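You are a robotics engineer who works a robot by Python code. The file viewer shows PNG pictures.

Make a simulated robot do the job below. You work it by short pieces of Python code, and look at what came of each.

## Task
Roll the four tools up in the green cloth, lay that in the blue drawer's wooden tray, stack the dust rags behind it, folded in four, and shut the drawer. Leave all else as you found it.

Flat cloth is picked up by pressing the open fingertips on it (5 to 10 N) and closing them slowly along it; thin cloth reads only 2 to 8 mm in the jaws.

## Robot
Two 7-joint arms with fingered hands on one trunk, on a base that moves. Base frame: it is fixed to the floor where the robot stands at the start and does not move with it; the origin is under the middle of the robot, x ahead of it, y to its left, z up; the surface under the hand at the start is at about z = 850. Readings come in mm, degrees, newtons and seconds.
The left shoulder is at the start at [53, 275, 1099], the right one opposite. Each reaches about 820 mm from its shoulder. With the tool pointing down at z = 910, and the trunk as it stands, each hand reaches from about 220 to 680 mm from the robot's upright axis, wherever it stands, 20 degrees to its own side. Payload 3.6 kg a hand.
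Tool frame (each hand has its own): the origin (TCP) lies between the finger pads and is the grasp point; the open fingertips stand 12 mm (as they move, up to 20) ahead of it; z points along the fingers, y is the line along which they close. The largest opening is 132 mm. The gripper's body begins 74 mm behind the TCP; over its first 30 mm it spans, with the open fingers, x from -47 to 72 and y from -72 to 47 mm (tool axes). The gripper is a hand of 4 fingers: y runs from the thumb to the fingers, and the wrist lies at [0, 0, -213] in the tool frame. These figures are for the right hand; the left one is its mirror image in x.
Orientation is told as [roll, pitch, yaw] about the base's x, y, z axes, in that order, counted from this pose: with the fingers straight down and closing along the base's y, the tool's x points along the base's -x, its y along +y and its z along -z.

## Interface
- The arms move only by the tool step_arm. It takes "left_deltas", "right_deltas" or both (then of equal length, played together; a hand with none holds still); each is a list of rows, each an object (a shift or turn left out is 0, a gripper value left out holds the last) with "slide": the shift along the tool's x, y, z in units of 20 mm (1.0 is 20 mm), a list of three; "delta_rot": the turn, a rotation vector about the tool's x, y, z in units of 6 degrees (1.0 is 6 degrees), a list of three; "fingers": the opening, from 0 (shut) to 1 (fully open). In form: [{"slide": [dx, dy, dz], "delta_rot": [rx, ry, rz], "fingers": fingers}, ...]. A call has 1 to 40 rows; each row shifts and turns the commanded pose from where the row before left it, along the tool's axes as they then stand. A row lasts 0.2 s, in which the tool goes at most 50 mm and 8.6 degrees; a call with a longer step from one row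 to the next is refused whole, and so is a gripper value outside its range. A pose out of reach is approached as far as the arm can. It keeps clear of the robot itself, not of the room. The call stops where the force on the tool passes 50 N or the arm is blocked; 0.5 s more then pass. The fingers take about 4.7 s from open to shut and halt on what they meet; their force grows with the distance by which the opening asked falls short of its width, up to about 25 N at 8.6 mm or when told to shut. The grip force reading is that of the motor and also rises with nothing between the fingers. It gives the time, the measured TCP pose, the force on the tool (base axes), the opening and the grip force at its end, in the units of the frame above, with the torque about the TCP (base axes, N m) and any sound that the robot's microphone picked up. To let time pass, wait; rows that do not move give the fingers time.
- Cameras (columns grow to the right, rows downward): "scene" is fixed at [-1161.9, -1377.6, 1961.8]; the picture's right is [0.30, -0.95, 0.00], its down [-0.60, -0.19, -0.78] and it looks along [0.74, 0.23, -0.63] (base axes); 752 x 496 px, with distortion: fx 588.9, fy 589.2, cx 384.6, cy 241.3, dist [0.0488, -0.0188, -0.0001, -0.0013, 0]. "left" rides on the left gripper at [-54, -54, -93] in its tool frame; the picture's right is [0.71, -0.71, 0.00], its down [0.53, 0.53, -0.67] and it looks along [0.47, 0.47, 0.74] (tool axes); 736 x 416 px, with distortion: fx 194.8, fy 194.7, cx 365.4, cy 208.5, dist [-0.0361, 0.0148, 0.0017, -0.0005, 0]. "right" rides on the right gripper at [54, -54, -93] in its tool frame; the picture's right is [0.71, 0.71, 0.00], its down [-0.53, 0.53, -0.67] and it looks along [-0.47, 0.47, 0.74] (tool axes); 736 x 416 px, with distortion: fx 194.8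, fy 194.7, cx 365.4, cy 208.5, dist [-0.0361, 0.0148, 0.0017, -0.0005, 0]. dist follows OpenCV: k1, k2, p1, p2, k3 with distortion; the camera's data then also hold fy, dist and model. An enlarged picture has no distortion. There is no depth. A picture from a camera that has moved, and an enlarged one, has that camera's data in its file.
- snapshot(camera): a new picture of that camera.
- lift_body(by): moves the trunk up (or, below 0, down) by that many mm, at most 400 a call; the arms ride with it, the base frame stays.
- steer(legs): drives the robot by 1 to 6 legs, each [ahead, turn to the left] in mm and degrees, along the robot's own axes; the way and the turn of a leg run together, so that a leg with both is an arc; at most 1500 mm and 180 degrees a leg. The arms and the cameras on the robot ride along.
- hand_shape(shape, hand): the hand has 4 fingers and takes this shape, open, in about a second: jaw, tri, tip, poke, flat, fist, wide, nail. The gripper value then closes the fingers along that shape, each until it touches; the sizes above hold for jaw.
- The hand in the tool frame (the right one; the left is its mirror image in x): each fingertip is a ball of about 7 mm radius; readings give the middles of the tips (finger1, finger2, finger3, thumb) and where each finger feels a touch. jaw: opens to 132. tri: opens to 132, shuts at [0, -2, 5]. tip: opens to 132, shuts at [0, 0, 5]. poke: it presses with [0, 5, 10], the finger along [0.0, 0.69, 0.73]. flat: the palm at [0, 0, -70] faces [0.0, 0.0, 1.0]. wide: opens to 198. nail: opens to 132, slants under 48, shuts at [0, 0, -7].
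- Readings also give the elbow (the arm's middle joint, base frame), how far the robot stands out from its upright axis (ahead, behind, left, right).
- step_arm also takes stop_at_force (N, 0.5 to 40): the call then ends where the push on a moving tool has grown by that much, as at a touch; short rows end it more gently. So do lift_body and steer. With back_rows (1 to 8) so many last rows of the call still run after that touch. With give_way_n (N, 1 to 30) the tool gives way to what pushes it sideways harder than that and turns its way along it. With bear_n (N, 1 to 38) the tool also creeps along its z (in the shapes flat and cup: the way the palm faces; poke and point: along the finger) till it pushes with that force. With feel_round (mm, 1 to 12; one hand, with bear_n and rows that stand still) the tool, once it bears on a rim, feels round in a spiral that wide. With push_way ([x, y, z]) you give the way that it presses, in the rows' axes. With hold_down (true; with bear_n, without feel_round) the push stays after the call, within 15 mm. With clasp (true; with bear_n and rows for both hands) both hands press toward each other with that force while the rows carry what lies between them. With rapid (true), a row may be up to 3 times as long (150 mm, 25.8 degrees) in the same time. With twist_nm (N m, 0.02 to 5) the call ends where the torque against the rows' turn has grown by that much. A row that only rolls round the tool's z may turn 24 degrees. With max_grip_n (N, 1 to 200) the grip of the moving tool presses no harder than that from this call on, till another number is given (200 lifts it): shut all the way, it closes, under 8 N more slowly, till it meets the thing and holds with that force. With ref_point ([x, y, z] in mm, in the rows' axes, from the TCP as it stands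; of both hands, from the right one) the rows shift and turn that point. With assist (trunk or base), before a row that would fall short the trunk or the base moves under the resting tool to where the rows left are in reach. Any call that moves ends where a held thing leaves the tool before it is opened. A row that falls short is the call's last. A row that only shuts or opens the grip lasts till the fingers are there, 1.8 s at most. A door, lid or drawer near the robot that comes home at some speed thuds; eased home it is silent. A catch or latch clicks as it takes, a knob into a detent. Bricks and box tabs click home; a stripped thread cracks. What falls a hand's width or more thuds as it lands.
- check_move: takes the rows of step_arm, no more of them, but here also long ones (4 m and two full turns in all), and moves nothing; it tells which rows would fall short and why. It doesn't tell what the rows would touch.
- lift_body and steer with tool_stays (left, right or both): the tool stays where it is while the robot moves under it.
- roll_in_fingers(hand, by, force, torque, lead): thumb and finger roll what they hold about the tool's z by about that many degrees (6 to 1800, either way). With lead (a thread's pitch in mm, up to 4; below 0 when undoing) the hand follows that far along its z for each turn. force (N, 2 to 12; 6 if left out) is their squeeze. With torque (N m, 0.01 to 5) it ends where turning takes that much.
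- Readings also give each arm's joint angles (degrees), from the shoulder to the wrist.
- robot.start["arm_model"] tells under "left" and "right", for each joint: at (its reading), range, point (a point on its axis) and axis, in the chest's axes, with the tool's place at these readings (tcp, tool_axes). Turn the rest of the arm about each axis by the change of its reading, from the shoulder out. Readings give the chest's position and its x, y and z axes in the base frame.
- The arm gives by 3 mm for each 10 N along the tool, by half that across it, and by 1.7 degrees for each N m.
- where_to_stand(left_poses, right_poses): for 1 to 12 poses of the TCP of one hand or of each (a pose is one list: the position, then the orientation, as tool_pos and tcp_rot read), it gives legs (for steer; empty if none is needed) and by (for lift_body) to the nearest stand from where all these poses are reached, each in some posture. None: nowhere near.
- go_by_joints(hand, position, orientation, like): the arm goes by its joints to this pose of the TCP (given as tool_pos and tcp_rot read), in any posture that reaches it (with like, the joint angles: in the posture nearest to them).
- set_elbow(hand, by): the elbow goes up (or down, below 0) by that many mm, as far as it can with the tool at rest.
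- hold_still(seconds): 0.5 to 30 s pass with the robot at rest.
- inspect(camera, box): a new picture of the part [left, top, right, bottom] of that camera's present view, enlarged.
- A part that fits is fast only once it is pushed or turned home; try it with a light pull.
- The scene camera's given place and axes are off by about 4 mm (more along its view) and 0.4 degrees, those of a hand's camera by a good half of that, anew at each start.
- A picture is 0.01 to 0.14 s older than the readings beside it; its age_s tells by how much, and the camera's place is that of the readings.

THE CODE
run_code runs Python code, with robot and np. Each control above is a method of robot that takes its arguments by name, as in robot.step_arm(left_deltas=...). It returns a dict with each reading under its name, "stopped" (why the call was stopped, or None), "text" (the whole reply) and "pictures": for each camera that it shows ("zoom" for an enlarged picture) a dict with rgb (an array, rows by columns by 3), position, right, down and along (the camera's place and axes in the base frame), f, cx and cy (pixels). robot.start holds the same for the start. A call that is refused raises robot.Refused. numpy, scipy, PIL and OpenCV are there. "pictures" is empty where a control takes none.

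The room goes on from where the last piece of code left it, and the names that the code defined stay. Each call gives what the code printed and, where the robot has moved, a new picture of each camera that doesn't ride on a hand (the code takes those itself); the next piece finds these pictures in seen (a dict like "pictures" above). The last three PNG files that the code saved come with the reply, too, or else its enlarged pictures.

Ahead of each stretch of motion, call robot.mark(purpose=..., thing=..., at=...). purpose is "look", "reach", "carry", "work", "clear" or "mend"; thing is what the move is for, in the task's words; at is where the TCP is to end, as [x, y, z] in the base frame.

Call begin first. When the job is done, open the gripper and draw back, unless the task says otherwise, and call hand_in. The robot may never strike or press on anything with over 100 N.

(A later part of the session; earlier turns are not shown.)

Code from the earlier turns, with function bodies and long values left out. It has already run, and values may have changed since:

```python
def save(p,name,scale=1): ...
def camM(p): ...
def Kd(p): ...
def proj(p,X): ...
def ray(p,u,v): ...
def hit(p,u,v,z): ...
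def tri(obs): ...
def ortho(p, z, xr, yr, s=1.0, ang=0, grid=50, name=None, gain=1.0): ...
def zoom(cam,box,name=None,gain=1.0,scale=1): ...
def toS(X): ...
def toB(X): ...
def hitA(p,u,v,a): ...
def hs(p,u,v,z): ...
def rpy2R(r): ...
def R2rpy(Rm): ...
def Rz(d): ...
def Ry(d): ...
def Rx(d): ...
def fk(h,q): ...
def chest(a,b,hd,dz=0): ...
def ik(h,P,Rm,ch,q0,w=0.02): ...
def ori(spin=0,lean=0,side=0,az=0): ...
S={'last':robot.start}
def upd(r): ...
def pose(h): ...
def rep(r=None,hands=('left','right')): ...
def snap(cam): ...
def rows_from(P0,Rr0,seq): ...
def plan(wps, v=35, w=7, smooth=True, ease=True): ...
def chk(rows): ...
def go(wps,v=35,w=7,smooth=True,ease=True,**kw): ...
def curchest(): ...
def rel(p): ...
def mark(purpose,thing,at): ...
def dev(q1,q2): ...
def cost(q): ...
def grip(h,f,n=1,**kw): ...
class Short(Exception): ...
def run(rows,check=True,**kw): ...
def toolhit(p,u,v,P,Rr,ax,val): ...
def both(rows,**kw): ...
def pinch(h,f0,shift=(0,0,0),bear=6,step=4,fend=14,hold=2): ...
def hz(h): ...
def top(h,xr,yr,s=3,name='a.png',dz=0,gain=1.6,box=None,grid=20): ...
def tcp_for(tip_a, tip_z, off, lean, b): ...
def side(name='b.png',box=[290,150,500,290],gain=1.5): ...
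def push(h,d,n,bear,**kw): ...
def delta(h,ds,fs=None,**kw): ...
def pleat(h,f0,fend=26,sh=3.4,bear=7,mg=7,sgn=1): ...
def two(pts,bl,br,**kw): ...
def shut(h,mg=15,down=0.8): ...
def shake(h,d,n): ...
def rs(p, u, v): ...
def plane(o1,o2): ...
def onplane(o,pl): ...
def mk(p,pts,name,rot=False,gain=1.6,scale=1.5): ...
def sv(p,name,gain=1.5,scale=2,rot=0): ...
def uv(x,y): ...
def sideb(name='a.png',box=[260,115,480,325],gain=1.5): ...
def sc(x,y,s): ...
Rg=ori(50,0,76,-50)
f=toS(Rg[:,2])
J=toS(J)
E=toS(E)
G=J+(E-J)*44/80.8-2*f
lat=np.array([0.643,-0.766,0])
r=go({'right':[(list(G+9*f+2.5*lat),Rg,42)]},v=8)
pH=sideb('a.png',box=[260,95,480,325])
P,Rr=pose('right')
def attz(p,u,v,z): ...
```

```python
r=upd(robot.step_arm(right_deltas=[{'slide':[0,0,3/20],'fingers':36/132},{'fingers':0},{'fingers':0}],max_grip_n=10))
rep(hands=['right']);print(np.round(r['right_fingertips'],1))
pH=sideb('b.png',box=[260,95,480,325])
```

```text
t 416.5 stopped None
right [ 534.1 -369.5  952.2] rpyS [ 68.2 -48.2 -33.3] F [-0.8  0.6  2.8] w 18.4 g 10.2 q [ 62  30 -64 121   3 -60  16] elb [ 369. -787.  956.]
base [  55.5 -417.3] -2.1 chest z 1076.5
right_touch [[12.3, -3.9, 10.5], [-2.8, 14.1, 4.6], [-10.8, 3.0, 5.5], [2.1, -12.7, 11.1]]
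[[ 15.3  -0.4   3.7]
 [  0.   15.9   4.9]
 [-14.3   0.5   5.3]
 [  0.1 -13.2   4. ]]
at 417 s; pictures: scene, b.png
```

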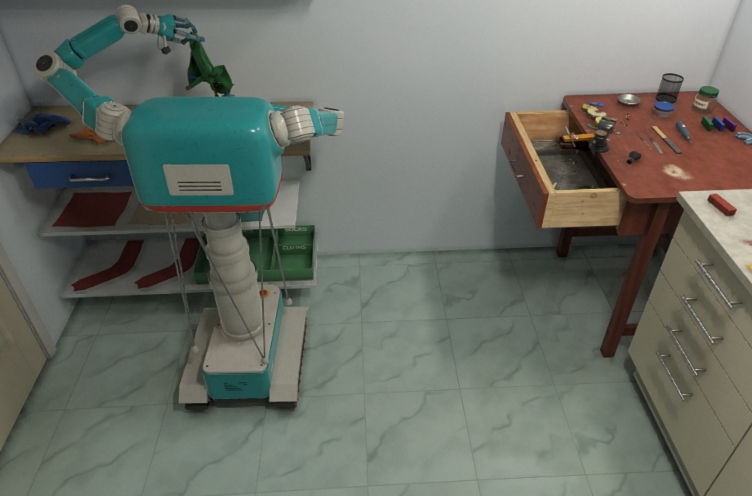

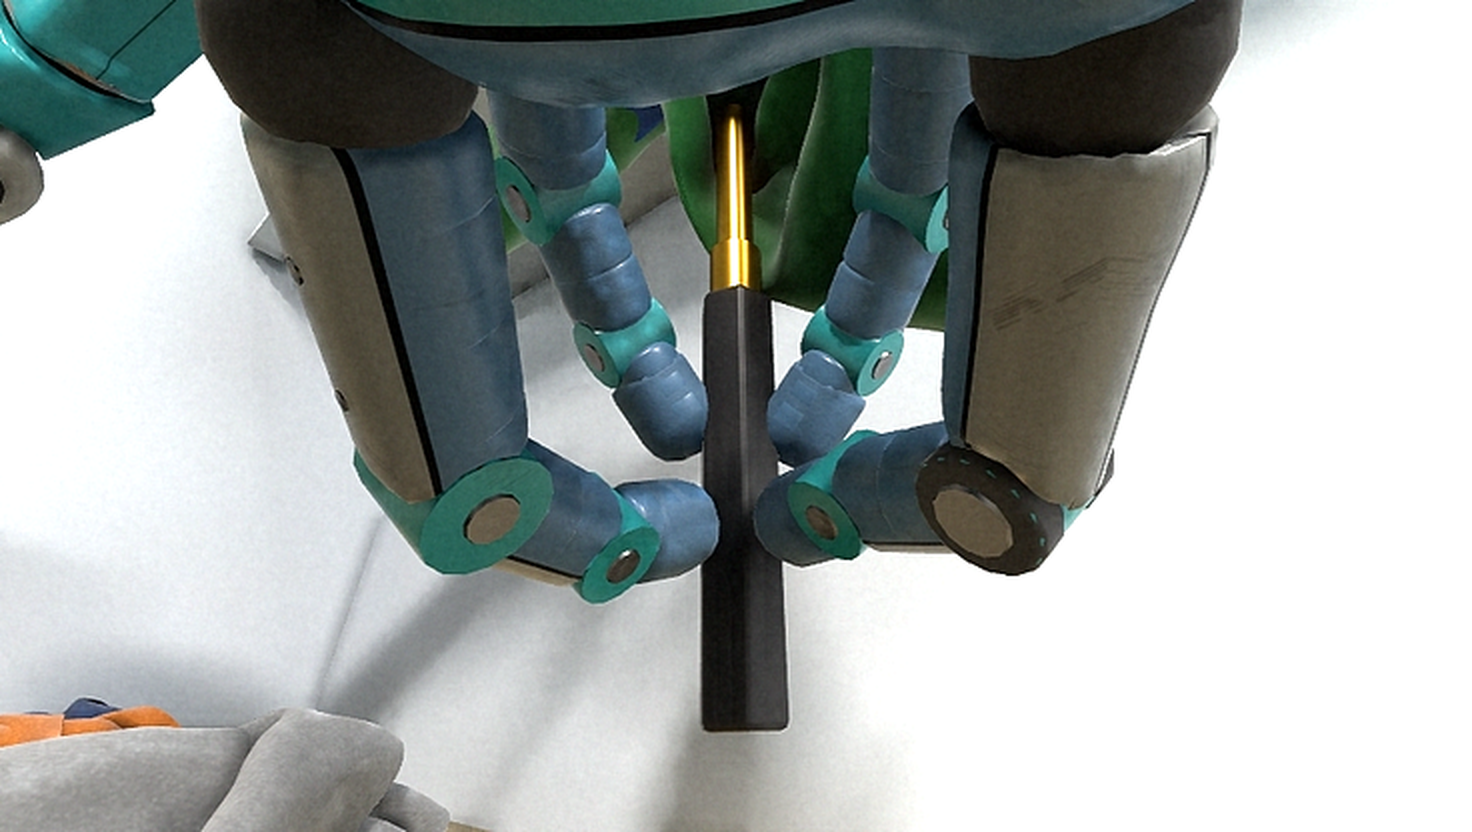

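```python
mark('mend','brush',[505,-450,925])
r=go({'left':[([520,-330,1234],None,None),(None,None,None)],'right':[([528,-378,938],ori(50,0,70,-50),None),([500,-440,925],ori(47,0,42,-50),None)]},v=10,w=4)
rep();print(np.round(r['right_fingertips'],1))
pH=sideb('b.png',box=[230,90,510,330])
ps=zoom('scene',[170,35,255,105],'c.png',gain=1.7,scale=1.2)
```

```text
t 419.4 stopped None
left [ 519.6 -330.1 1234.3] rpyS [  68.4   -0.1 -149.8] F [ 1.6 -0.6 -0.1] w 7.6 g 24.9 q [ 90  72 -40 116 100 -50  18] elb [ 330.   80. 1176.]
right [ 500.  -439.9  925. ] rpyS [ 31.7 -29.  -11.6] F [-0.7  0.5  1.9] w 18.4 g 10.2 q [ 74  40 -61 124  50 -75   9] elb [ 385. -818. 1038.]
base [  55.4 -417.3] -2.1 chest z 1076.5
right_touch [[13.2, -4.2, 10.6], [-2.4, 13.8, 5.1], [-11.5, 2.9, 4.3], [2.9, -12.7, 10.6]]
[[ 15.3  -0.4   3.7]
 [  0.   15.9   4.9]
 [-14.3   0.5   5.3]
 [  0.1 -13.2   4. ]]
at 420 s; pictures: scene, b.png, c.png
```

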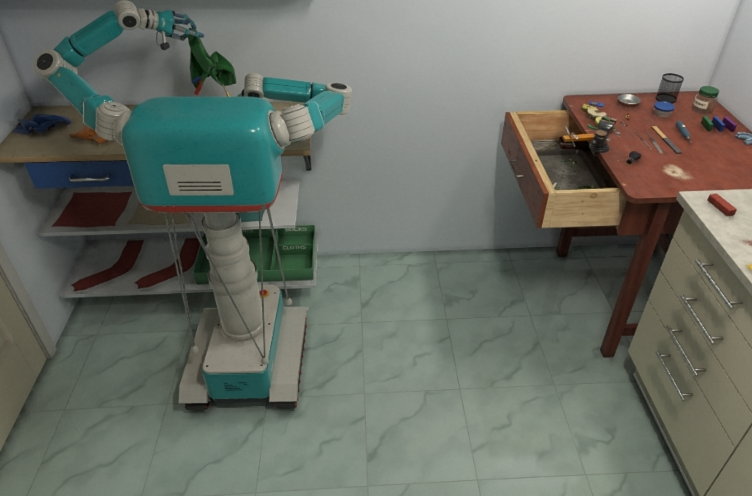

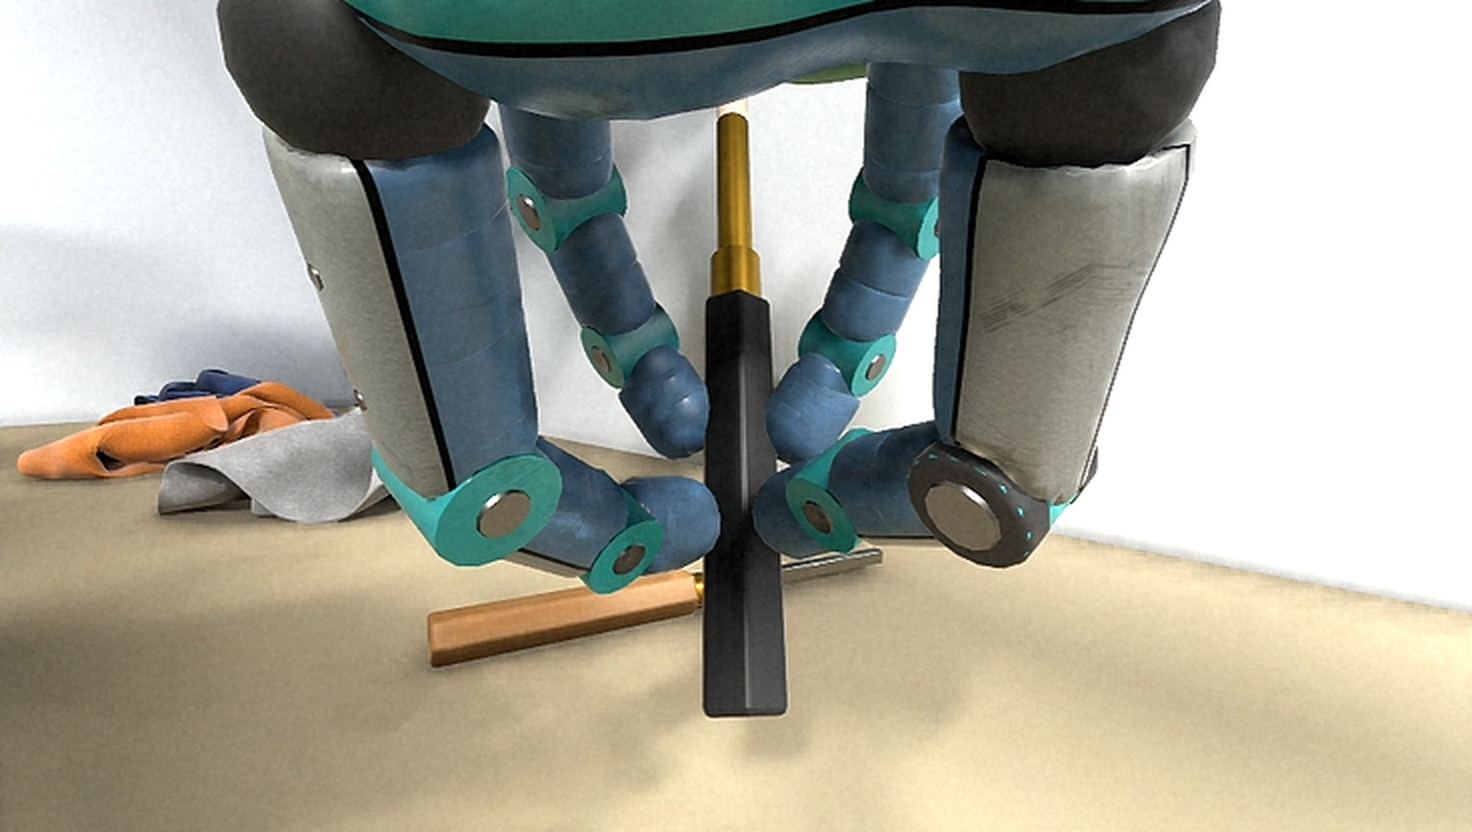

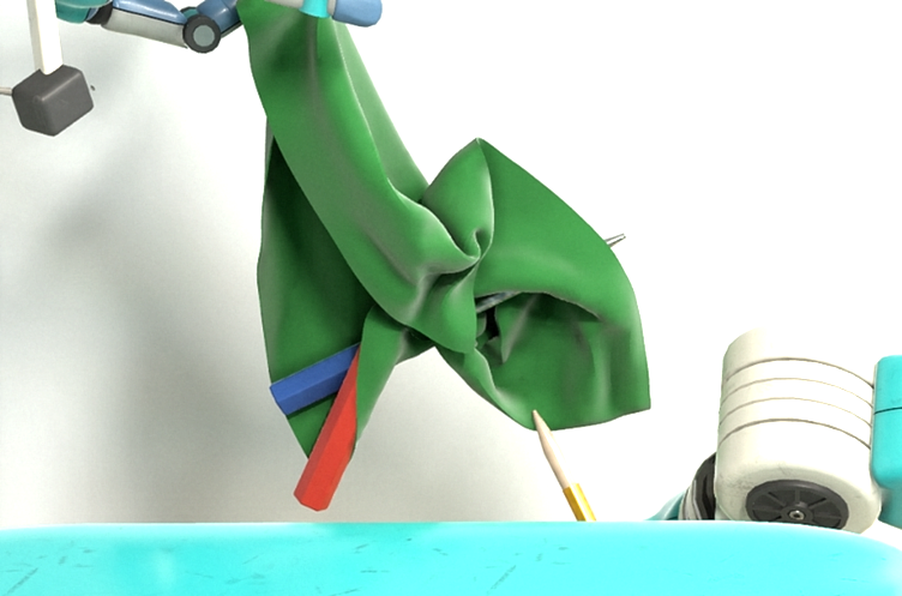

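```python
mark('mend','brush',[500,-640,867])
r=go({'left':[([520,-330,1195],None,None),([520,-330,1170],None,None),(None,None,None)],'right':[([495,-540,915],ori(45,0,15,-70),None),([500,-635,895],ori(-45),None),([500,-640,876],ori(-45),None)]},v=22,w=6)
r=delta('right',[[0,0,-3]]*5,stop_at_force=3)
rep()
r=grip('right',36)
ps=zoom('scene',[170,45,255,115],'c.png',gain=1.7,scale=1.2)
p=snap('right');sv(p,'a.png',rot=180,gain=1.3)
```

```text
t 424.8 stopped stopped in row 3 (right hand): the force on the tool changed by as much as was asked; the commanded pose now lies on the row's line, as far along as the tool got
left [ 519.8 -329.4 1169.8] rpyS [  68.4   -0.1 -149.9] F [ 1.4 -0.5  0.2] w 7.6 g 25.7 q [ 81  74 -42 123  92 -43  21] elb [ 322.   94. 1147.]
right [ 500.9 -639.7  877. ] rpyS [  0.1   0.1 -45.3] F [1.6 0.8 2.4] w 18.7 g 9.6 q [ 72  54 -58 107  86 -97  19] elb [ 348. -885. 1060.]
base [  55.4 -417.3] -2.1 chest z 1076.4
right_touch [[13.3, -4.2, 11.6], [-3.3, 13.2, 4.6], [-12.0, 3.5, 4.8], [2.8, -11.9, 10.3]]
at 426 s; pictures: scene, c.png, a.png
```

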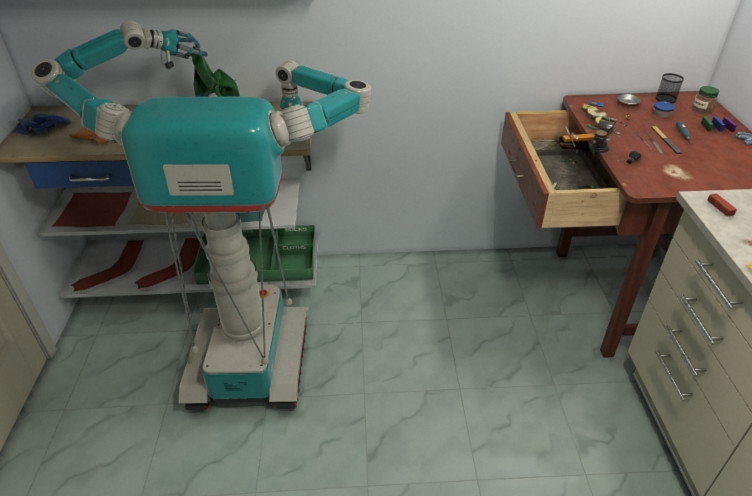

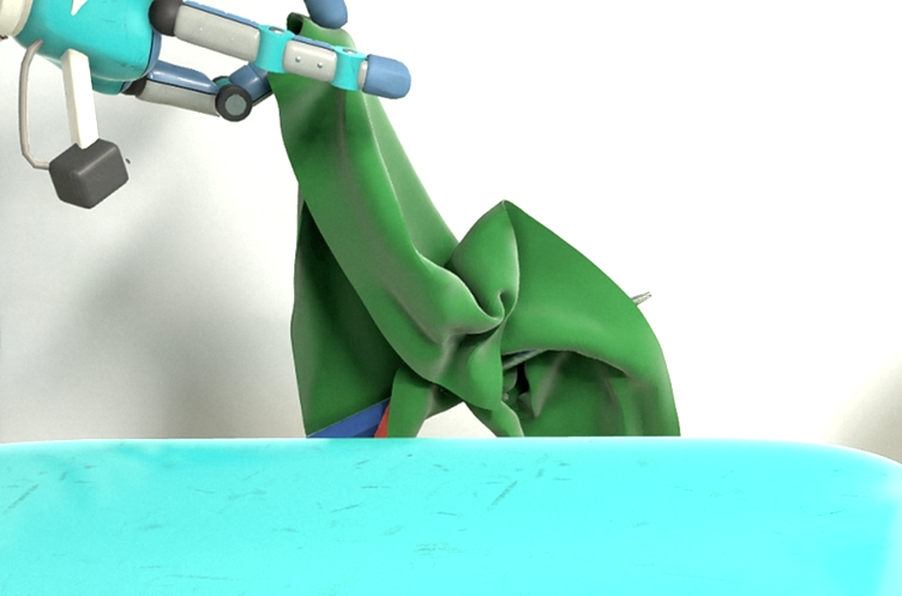

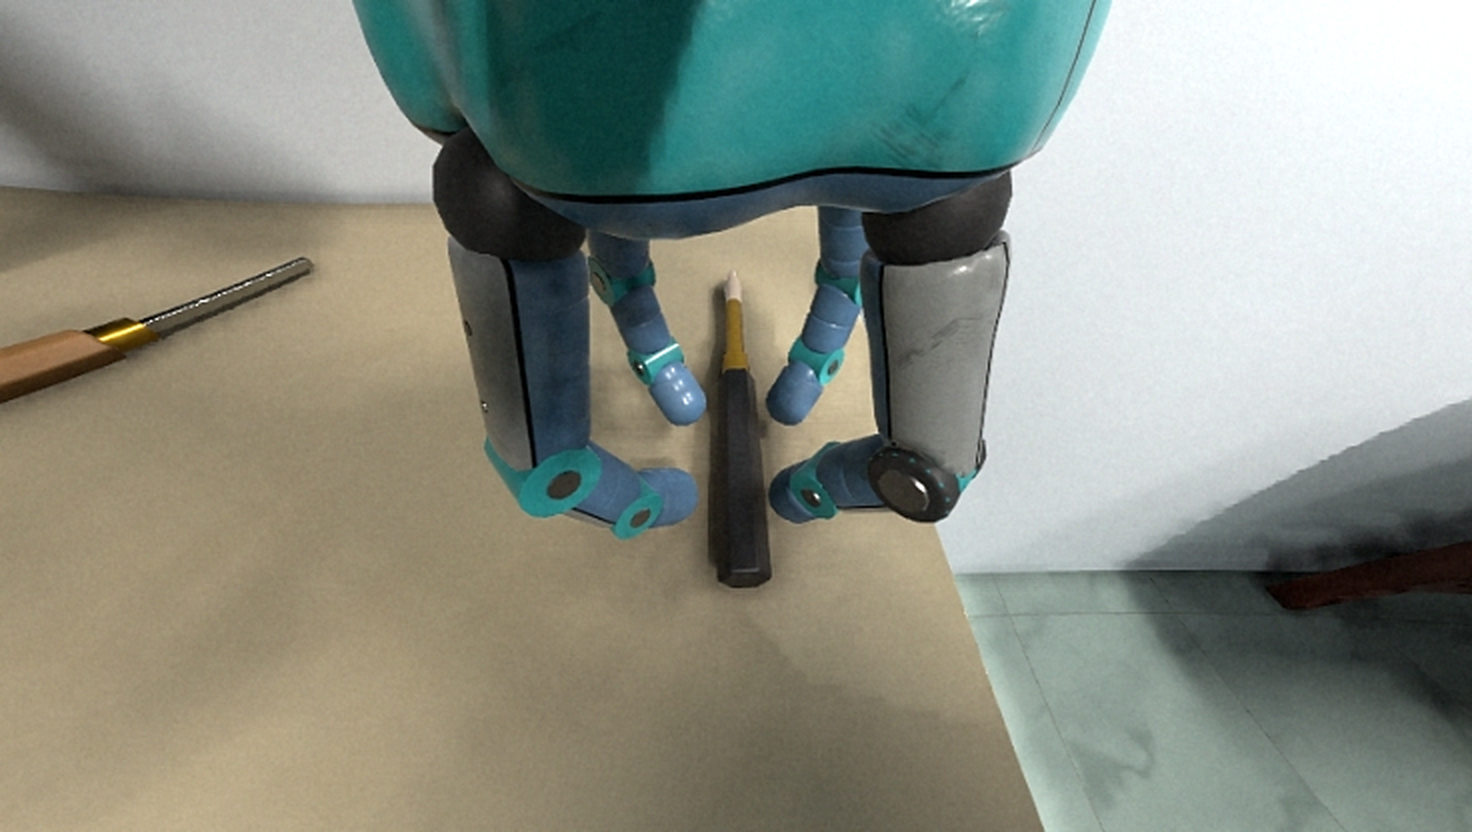

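```python
mark('mend','red tool',[465,-385,975])
wp={'left':[([525,-330,1175],None,None),([545,-333,1190],ori(180,0,-68,48),None),([555,-335,1200],ori(180,0,-68,60),None)],
    'right':[([500,-638,915],None,46),([480,-520,965],ori(25,0,35,-45),46),([470,-395,975],ori(45,0,70,-35),46)]}
r=go(wp,v=22,w=6)
rep()
pH=sideb('b.png',box=[230,90,510,330])
ps=zoom('scene',[170,35,255,105],'c.png',gain=1.7,scale=1.2)
```

```text
t 429.9 stopped None
left [ 554.2 -334.6 1199.8] rpyS [  67.9   -0.1 -120.2] F [ 1.6 -0.7 -0.2] w 7.6 g 25.2 q [ 97  64 -50 124  61 -70  63] elb [ 360.   38. 1191.]
right [ 469.  -395.5  974.9] rpyS [ 62.5 -41.8 -15.9] F [-1.3  1.   2.3] w 47.2 g 0.2 q [ 61  40 -56 134  27 -55   5] elb [ 355. -838.  973.]
base [  55.4 -417.3] -2.1 chest z 1076.4
at 430 s; pictures: scene, b.png, c.png
```

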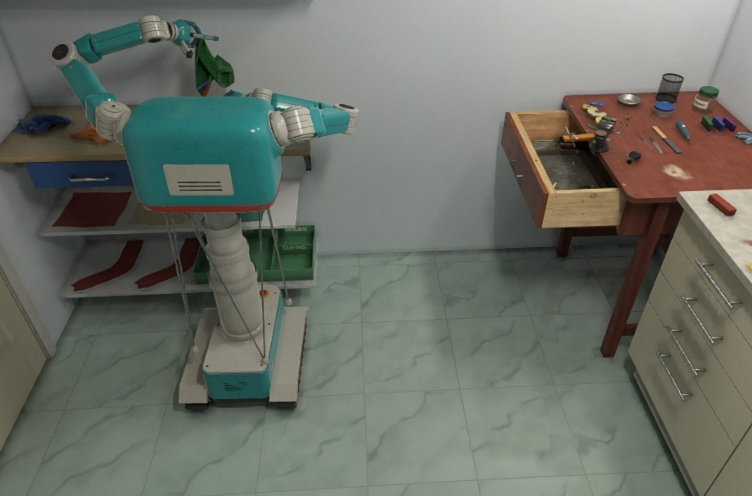

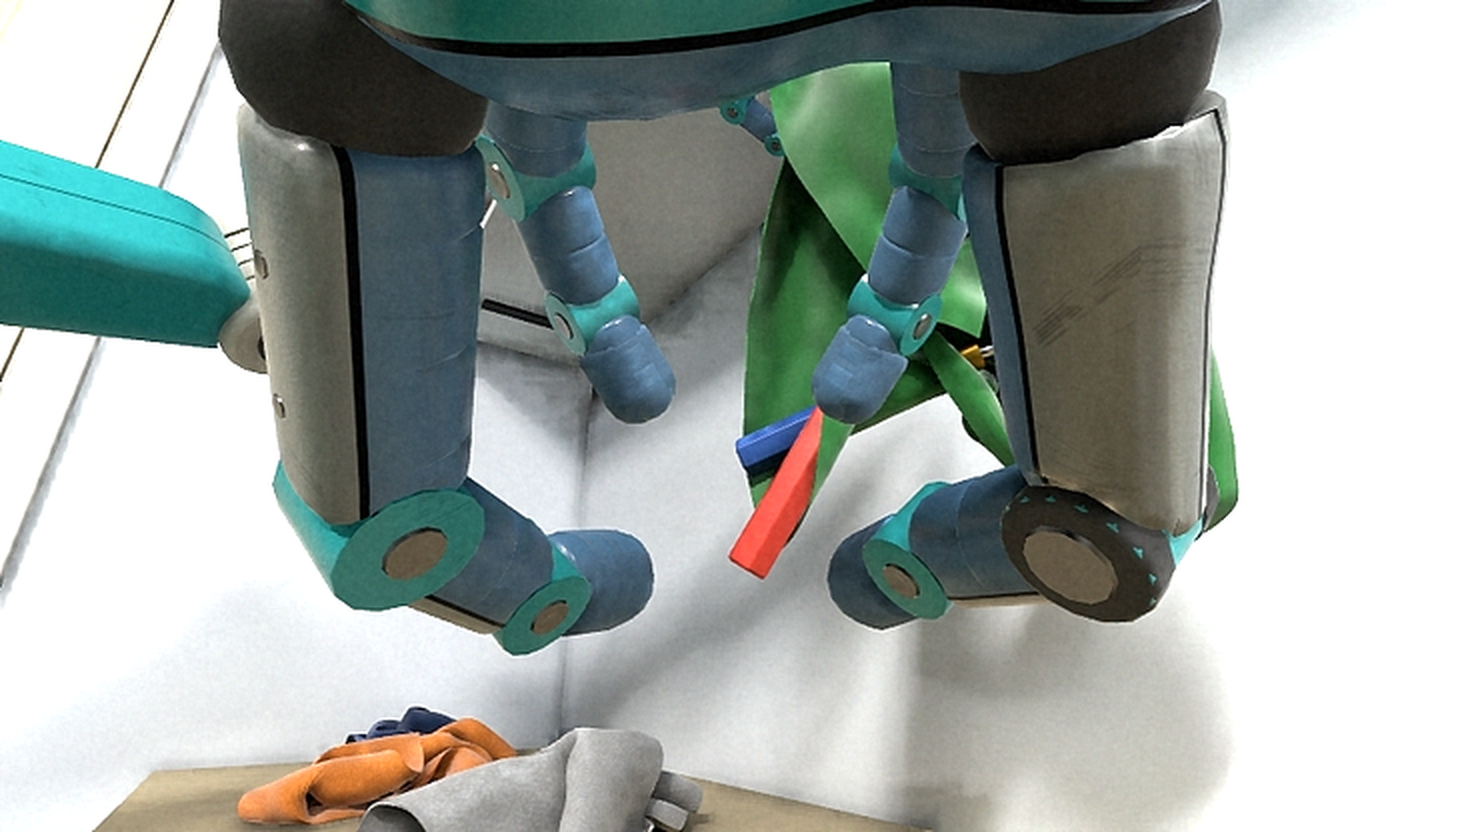

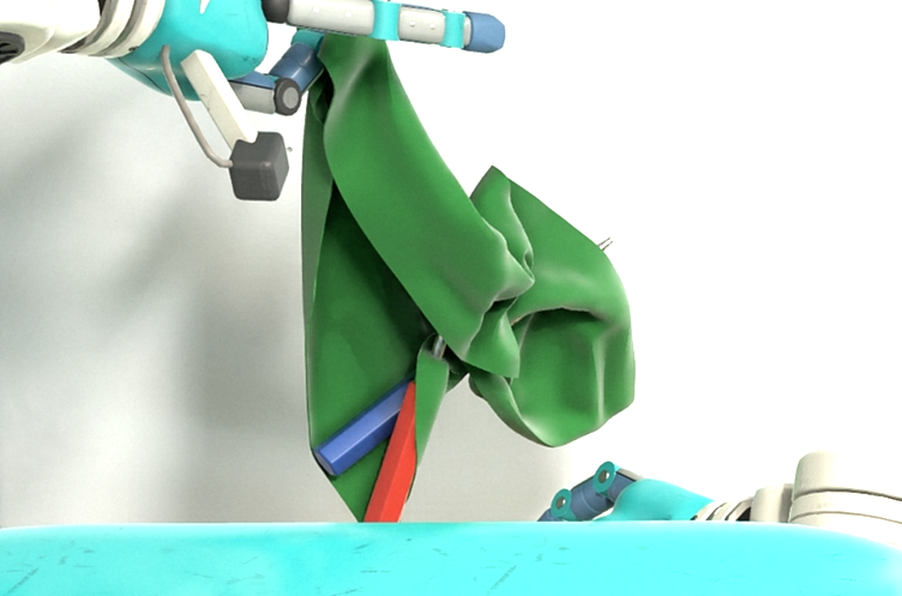

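```python
def online(p,u,v,q,A,B):
    c,r=ray(p,u,v);c2,r1=ray(q,*A);_,r2=ray(q,*B);n=np.cross(r1,r2);t=((c2-c)@n)/(r@n);return toS(c+r*t)
A,B=sc(381,520,1.2),sc(427,385,1.2)
E=online(pH,*uv(746,567),ps,A,B);T=online(pH,*uv(834,421),ps,A,B);d=(T-E)/np.linalg.norm(T-E);print(E,T,d,np.linalg.norm(T-E))
X,e=tri([(pH,*uv(738,455)),(ps,*sc(322,463,1.2))]);print('blue end',toS(X),e)
print('width',np.linalg.norm(hitA(pH,*uv(728,556),E[0])-hitA(pH,*uv(764,578),E[0])))
```

```text
[ 526.4 -310.4  969.9] [ 546.2 -333.8 1017.5] [ 0.3 -0.4  0.8] 56.57857751679488
blue end [ 529.3 -297.2 1010. ] [2.8599176264803887, 2.8599176264805477]
width 22.832343530124355
at 430 s; pictures: none, as the robot has not moved
```

```python
pH0=pH
Rg=ori(17,0,84,-35);f=toS(Rg[:,2]);G=np.array([533,-318,987.])
mark('mend','red tool',list(G))
r=go({'right':[(list(G-42*f),Rg,44)]},v=16,w=5)
rep(hands=['right'])
pH=sideb('a.png',box=[260,95,480,325])
```

```text
t 432.5 stopped None
right [ 508.9 -351.8  991.6] rpyS [ 83.7 -16.7 -33. ] F [-1.4  1.1  2.5] w 43.6 g 0.0 q [ 48  24 -47 122  18 -44  18] elb [ 328. -779.  888.]
base [  55.5 -417.3] -2.1 chest z 1076.4
at 433 s; pictures: scene, a.png
```

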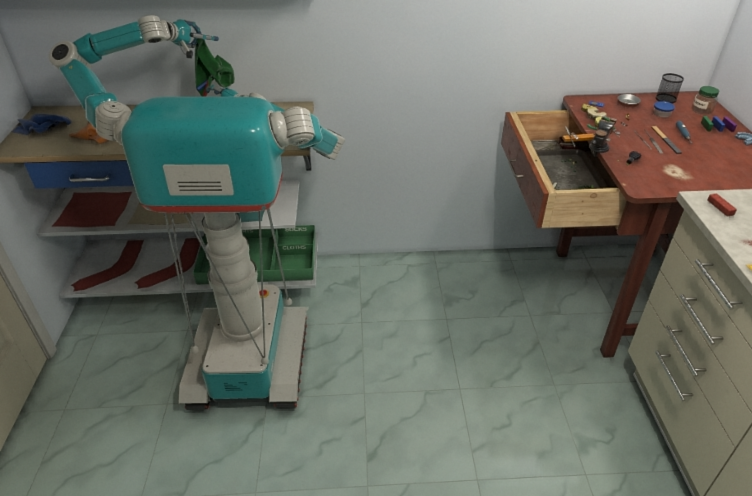

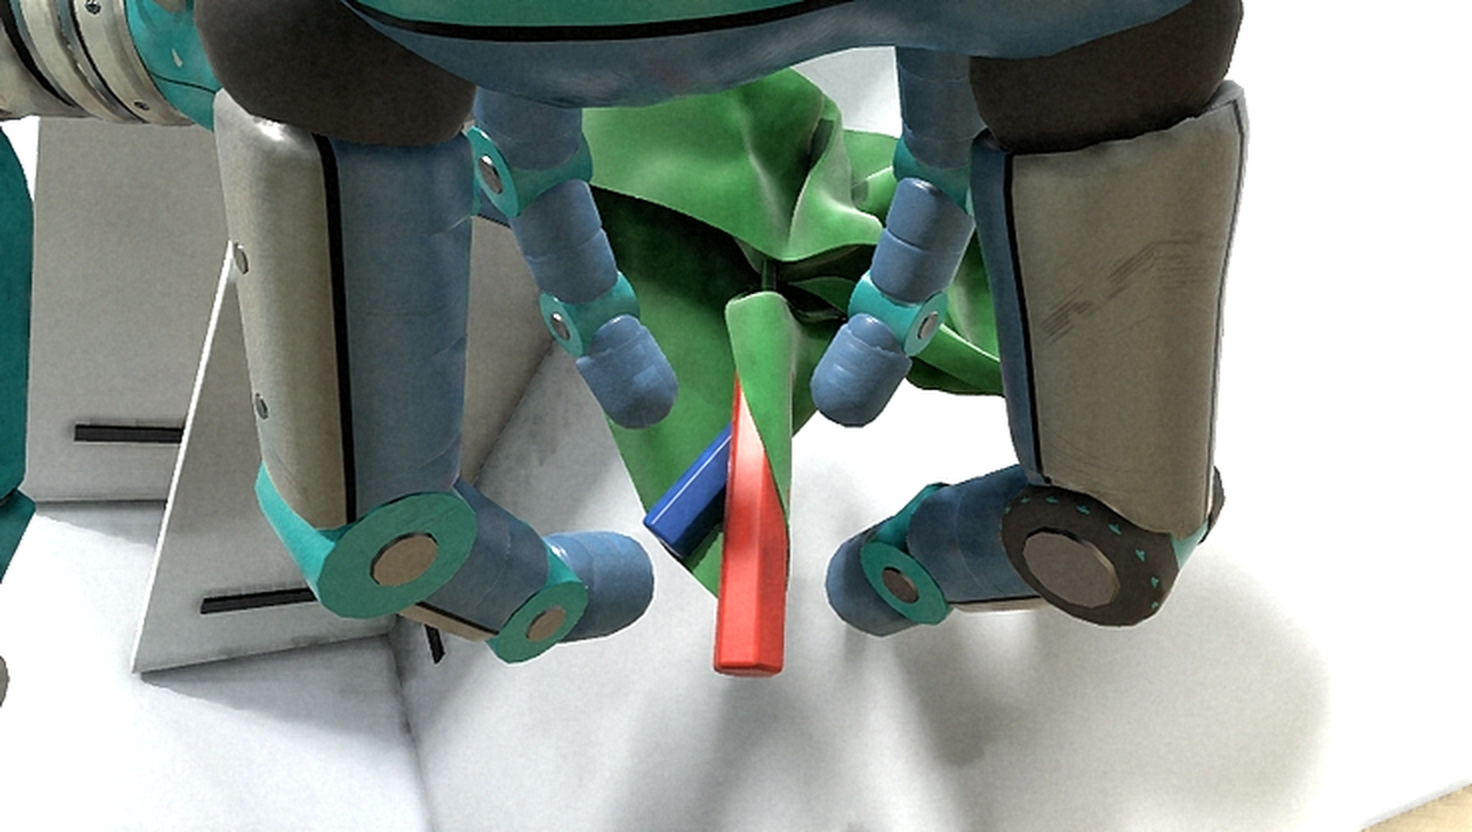

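```python
E,e=tri([(pH0,*uv(746,567)),(pH,*uv(749,668))]);E=toS(E);print(E,e)
T=online(pH,*uv(763,380),pH0,uv(746,567),uv(834,421));d=(T-E)/np.linalg.norm(T-E);print(T,np.round(d*100),np.linalg.norm(T-E))
X,e=tri([(pH0,*uv(742,457)),(pH,*uv(662,540))]);print('blue end',toS(X),e)
P,Rr=pose('right')
print('tool frame',(Rr.T@(toB(E)-P)).round(1),(Rr.T@(toB(T)-P)).round(1))
z=(Rr.T@(toB(E)-P))[2];print('w',np.linalg.norm(attz(pH,*uv(714,665),z)-attz(pH,*uv(783,665),z)))
r=upd(robot.set_elbow(hand='right',by=90));rep(hands=['right'])
```

```text
[ 527.4 -309.1  970.1] [0.09985923686066761, 0.09985923686050933]
[ 564.1 -329.  1039.7] [ 45. -25.  86.] 81.21398909815122
blue end [ 536.3 -293.2 1013.6] [0.2486423902880832, 0.24864239028827767]
tool frame [ 13.7 -13.2  47.6] [-46.3  41.5  44.9]
w 14.261526398879244
t 433.9 stopped None
right [ 509.3 -351.9  991.8] rpyS [ 83.7 -16.8 -32.9] F [-1.5  1.3  2.2] w 43.6 g 0.1 q [ 65  36 -65 122   3 -40  52] elb [ 371. -812.  983.]
base [  55.4 -417.3] -2.1 chest z 1077.1
at 434 s; pictures: scene
```

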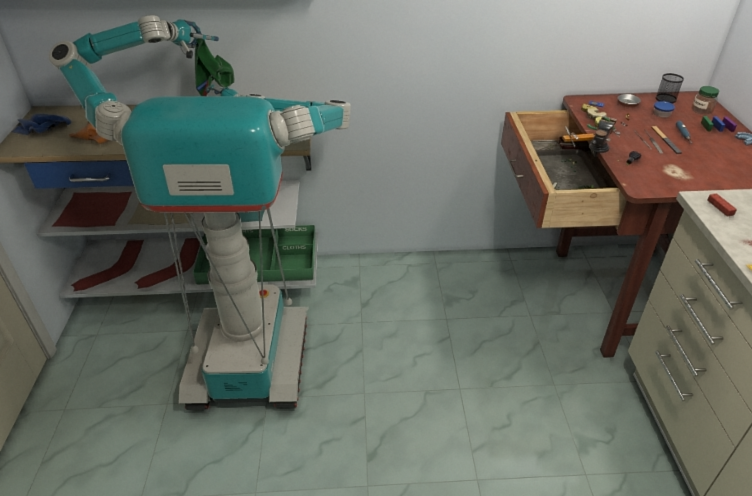

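```python
G=E+17*d+1.0*f
r=go({'right':[(list(G),Rg,40)]},v=14)
pH=sideb('a.png',box=[260,95,480,325])
r=grip('right',0,n=2,max_grip_n=12)
rep(hands=['right']);print(np.round(r['right_fingertips'],1))
pH=sideb('b.png',box=[260,95,480,325])
```

```text
t 438.9 stopped None
right [ 535.9 -312.3  984.4] rpyS [ 83.5 -16.8 -33.3] F [-1.7  1.3  2.2] w 15.1 g 11.6 q [ 68  29 -66 112   2 -37  52] elb [ 384. -772.  981.]
base [  55.5 -417.3] -2.1 chest z 1077.4
right_touch [[11.8, -2.5, 6.0], [-0.1, 5.0, 0.9], [-4.9, -1.0, 0.3], [3.6, -12.2, 5.5]]
[[ 14.8   0.3   4.8]
 [ -0.3   8.3   2.9]
 [ -9.1   0.    3. ]
 [ -0.2 -14.2   5.1]]
at 440 s; pictures: scene, a.png, b.png
```

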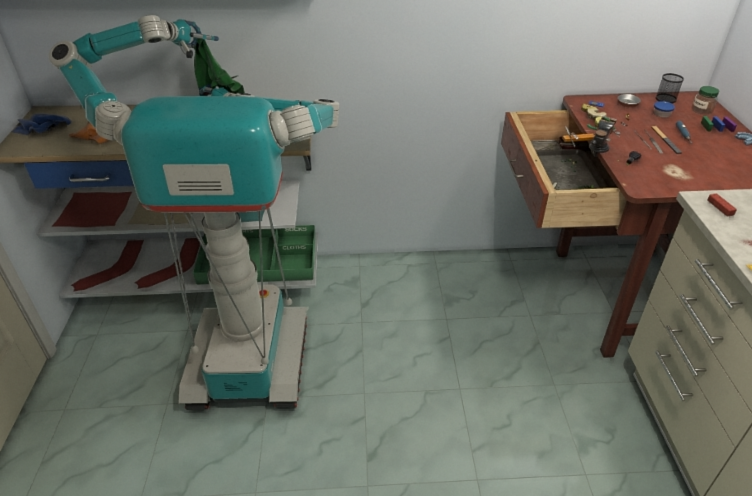

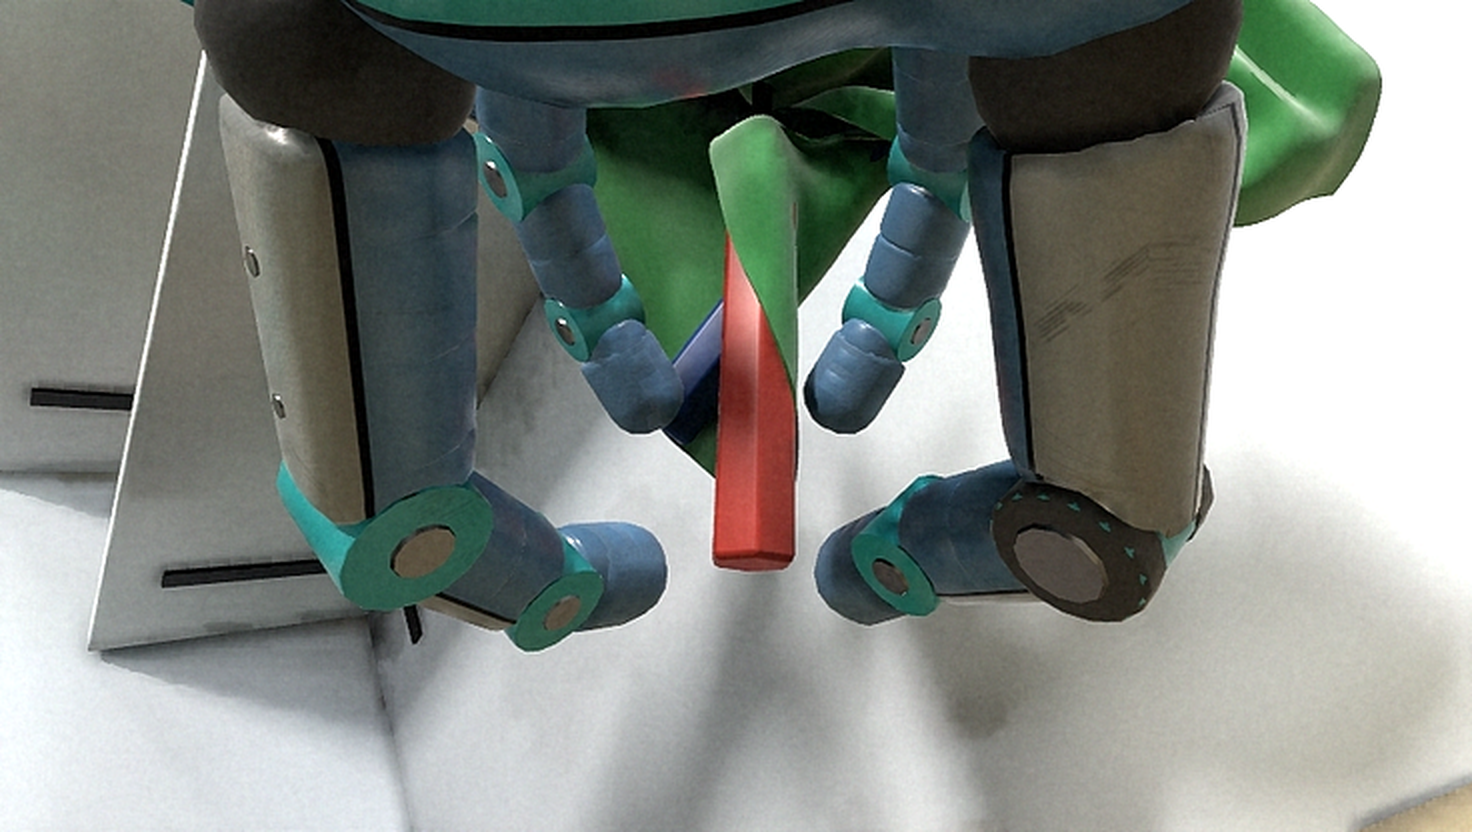

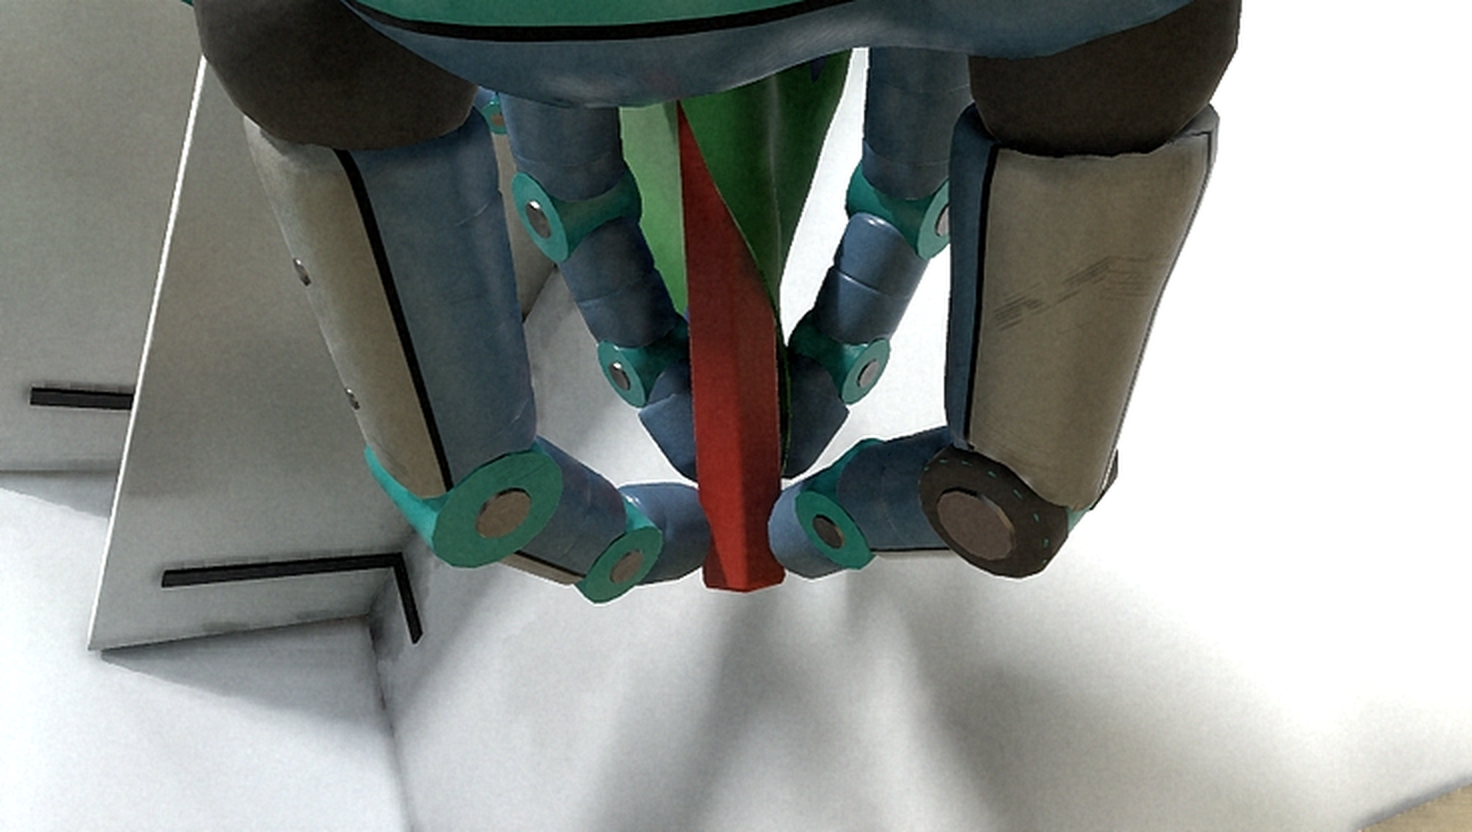

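```python
ps=zoom('scene',[170,35,255,105],'a.png',gain=1.7,scale=1.2)
mark('mend','red tool',[530,-305,945])
r=delta('right',[[-0.5,0.5,-5]]*8,stop_at_force=3)
rep();print(np.round(r['right_fingertips'],1))
pH=sideb('b.png',box=[260,95,480,325])
ps=zoom('scene',[170,35,255,105],'c.png',gain=1.7,scale=1.2)
```

```text
t 445.4 stopped stopped in row 6 (right hand): the force on the tool changed by as much as was asked; the commanded pose now lies on the row's line, as far along as the tool got
left [ 554.8 -334.7 1198.8] rpyS [  67.9   -0.1 -120.3] F [ 1.3 -0.5 -2.1] w 7.6 g 24.9 q [ 97  64 -50 124  61 -70  63] elb [ 361.   39. 1191.]
right [ 533.6 -310.2  963.3] rpyS [ 83.6 -16.8 -33.3] F [-1.3  1.1  4.4] w 15.1 g 12.0 q [ 65  27 -67 111  -2 -36  52] elb [ 376. -769.  962.]
base [  55.4 -417.3] -2.1 chest z 1077.4
right_touch [[11.9, -2.0, 5.3], [-0.5, 5.2, 0.9], [-3.7, -0.5, 1.1], [3.2, -12.2, 5.4]]
[[ 14.8   0.3   4.8]
 [ -0.3   8.3   2.9]
 [ -9.1   0.    3. ]
 [ -0.2 -14.2   5.1]]
at 447 s; pictures: scene, a.png, b.png, c.png
```

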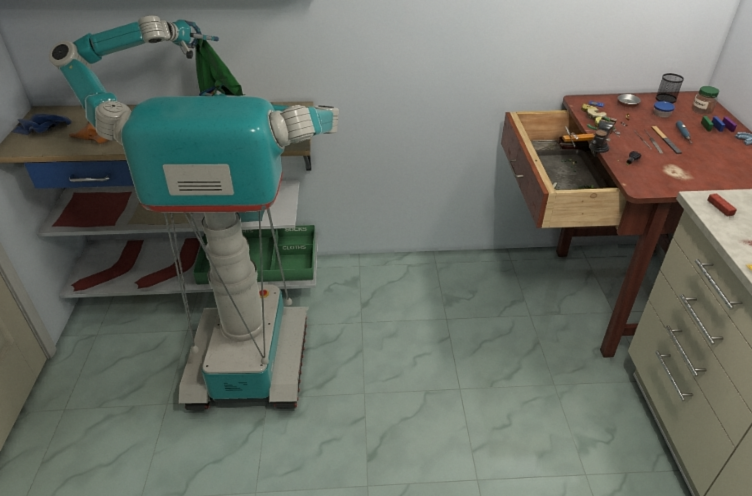

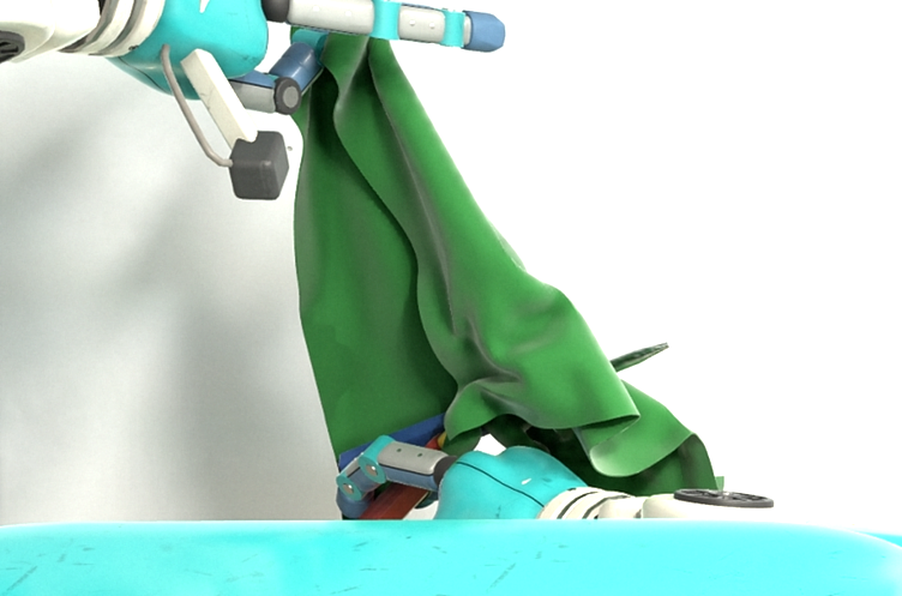

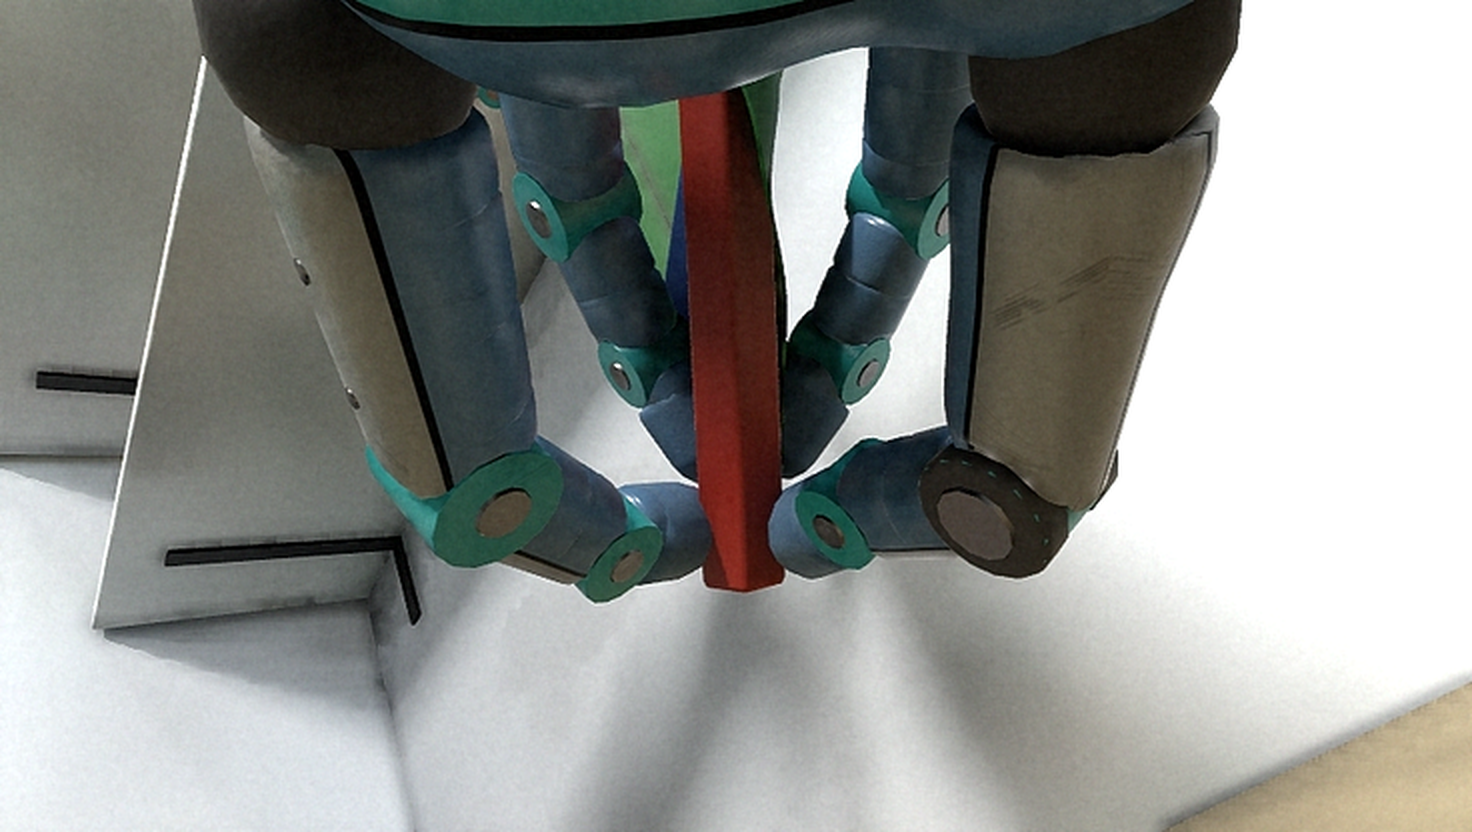

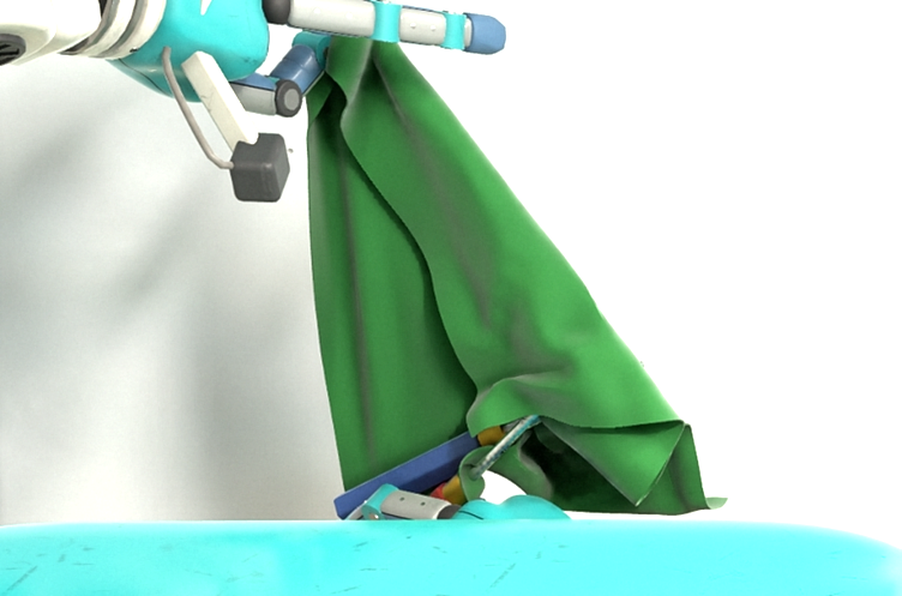

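```python
mark('mend','red tool',[535,-315,915])
r=go({'right':[([536,-312,966],ori(42,0,55,-45),None)]},v=14,w=4)
ps=zoom('scene',[170,35,255,105],'a.png',gain=1.7,scale=1.2)
r=delta('right',[[-0.5,0,-4]]*10,stop_at_force=7,max_grip_n=12)
rep();print(np.round(r['right_fingertips'],1))
pH=sideb('b.png',box=[260,95,480,325])
ps=zoom('scene',[170,35,255,105],'c.png',gain=1.7,scale=1.2)
```

```text
t 452.8 stopped stopped in row 9 (right hand): the force on the tool changed by as much as was asked; the commanded pose now lies on the row's line, as far along as the tool got
left [ 555.  -334.7 1199.2] rpyS [  68.1   -0.1 -120.3] F [ 1.6 -0.4  0.5] w 7.6 g 25.0 q [ 97  64 -50 124  61 -70  63] elb [ 360.   38. 1190.]
right [ 532.9 -311.3  942.6] rpyS [ 47.6 -33.4 -18.1] F [-1.1  1.1  2.3] w 14.8 g 11.9 q [ 96  28 -83 108  37 -52  35] elb [ 414. -720. 1118.]
base [  55.5 -417.3] -2.1 chest z 1074.8
right_touch [[11.9, -2.9, 6.6], None, None, [3.1, -13.5, 5.2]]
[[ 14.    0.2   5.1]
 [  0.6   6.4   2.5]
 [ -6.1  -0.1   0.7]
 [ -0.2 -14.2   5.1]]
at 454 s; pictures: scene, a.png, b.png, c.png
```

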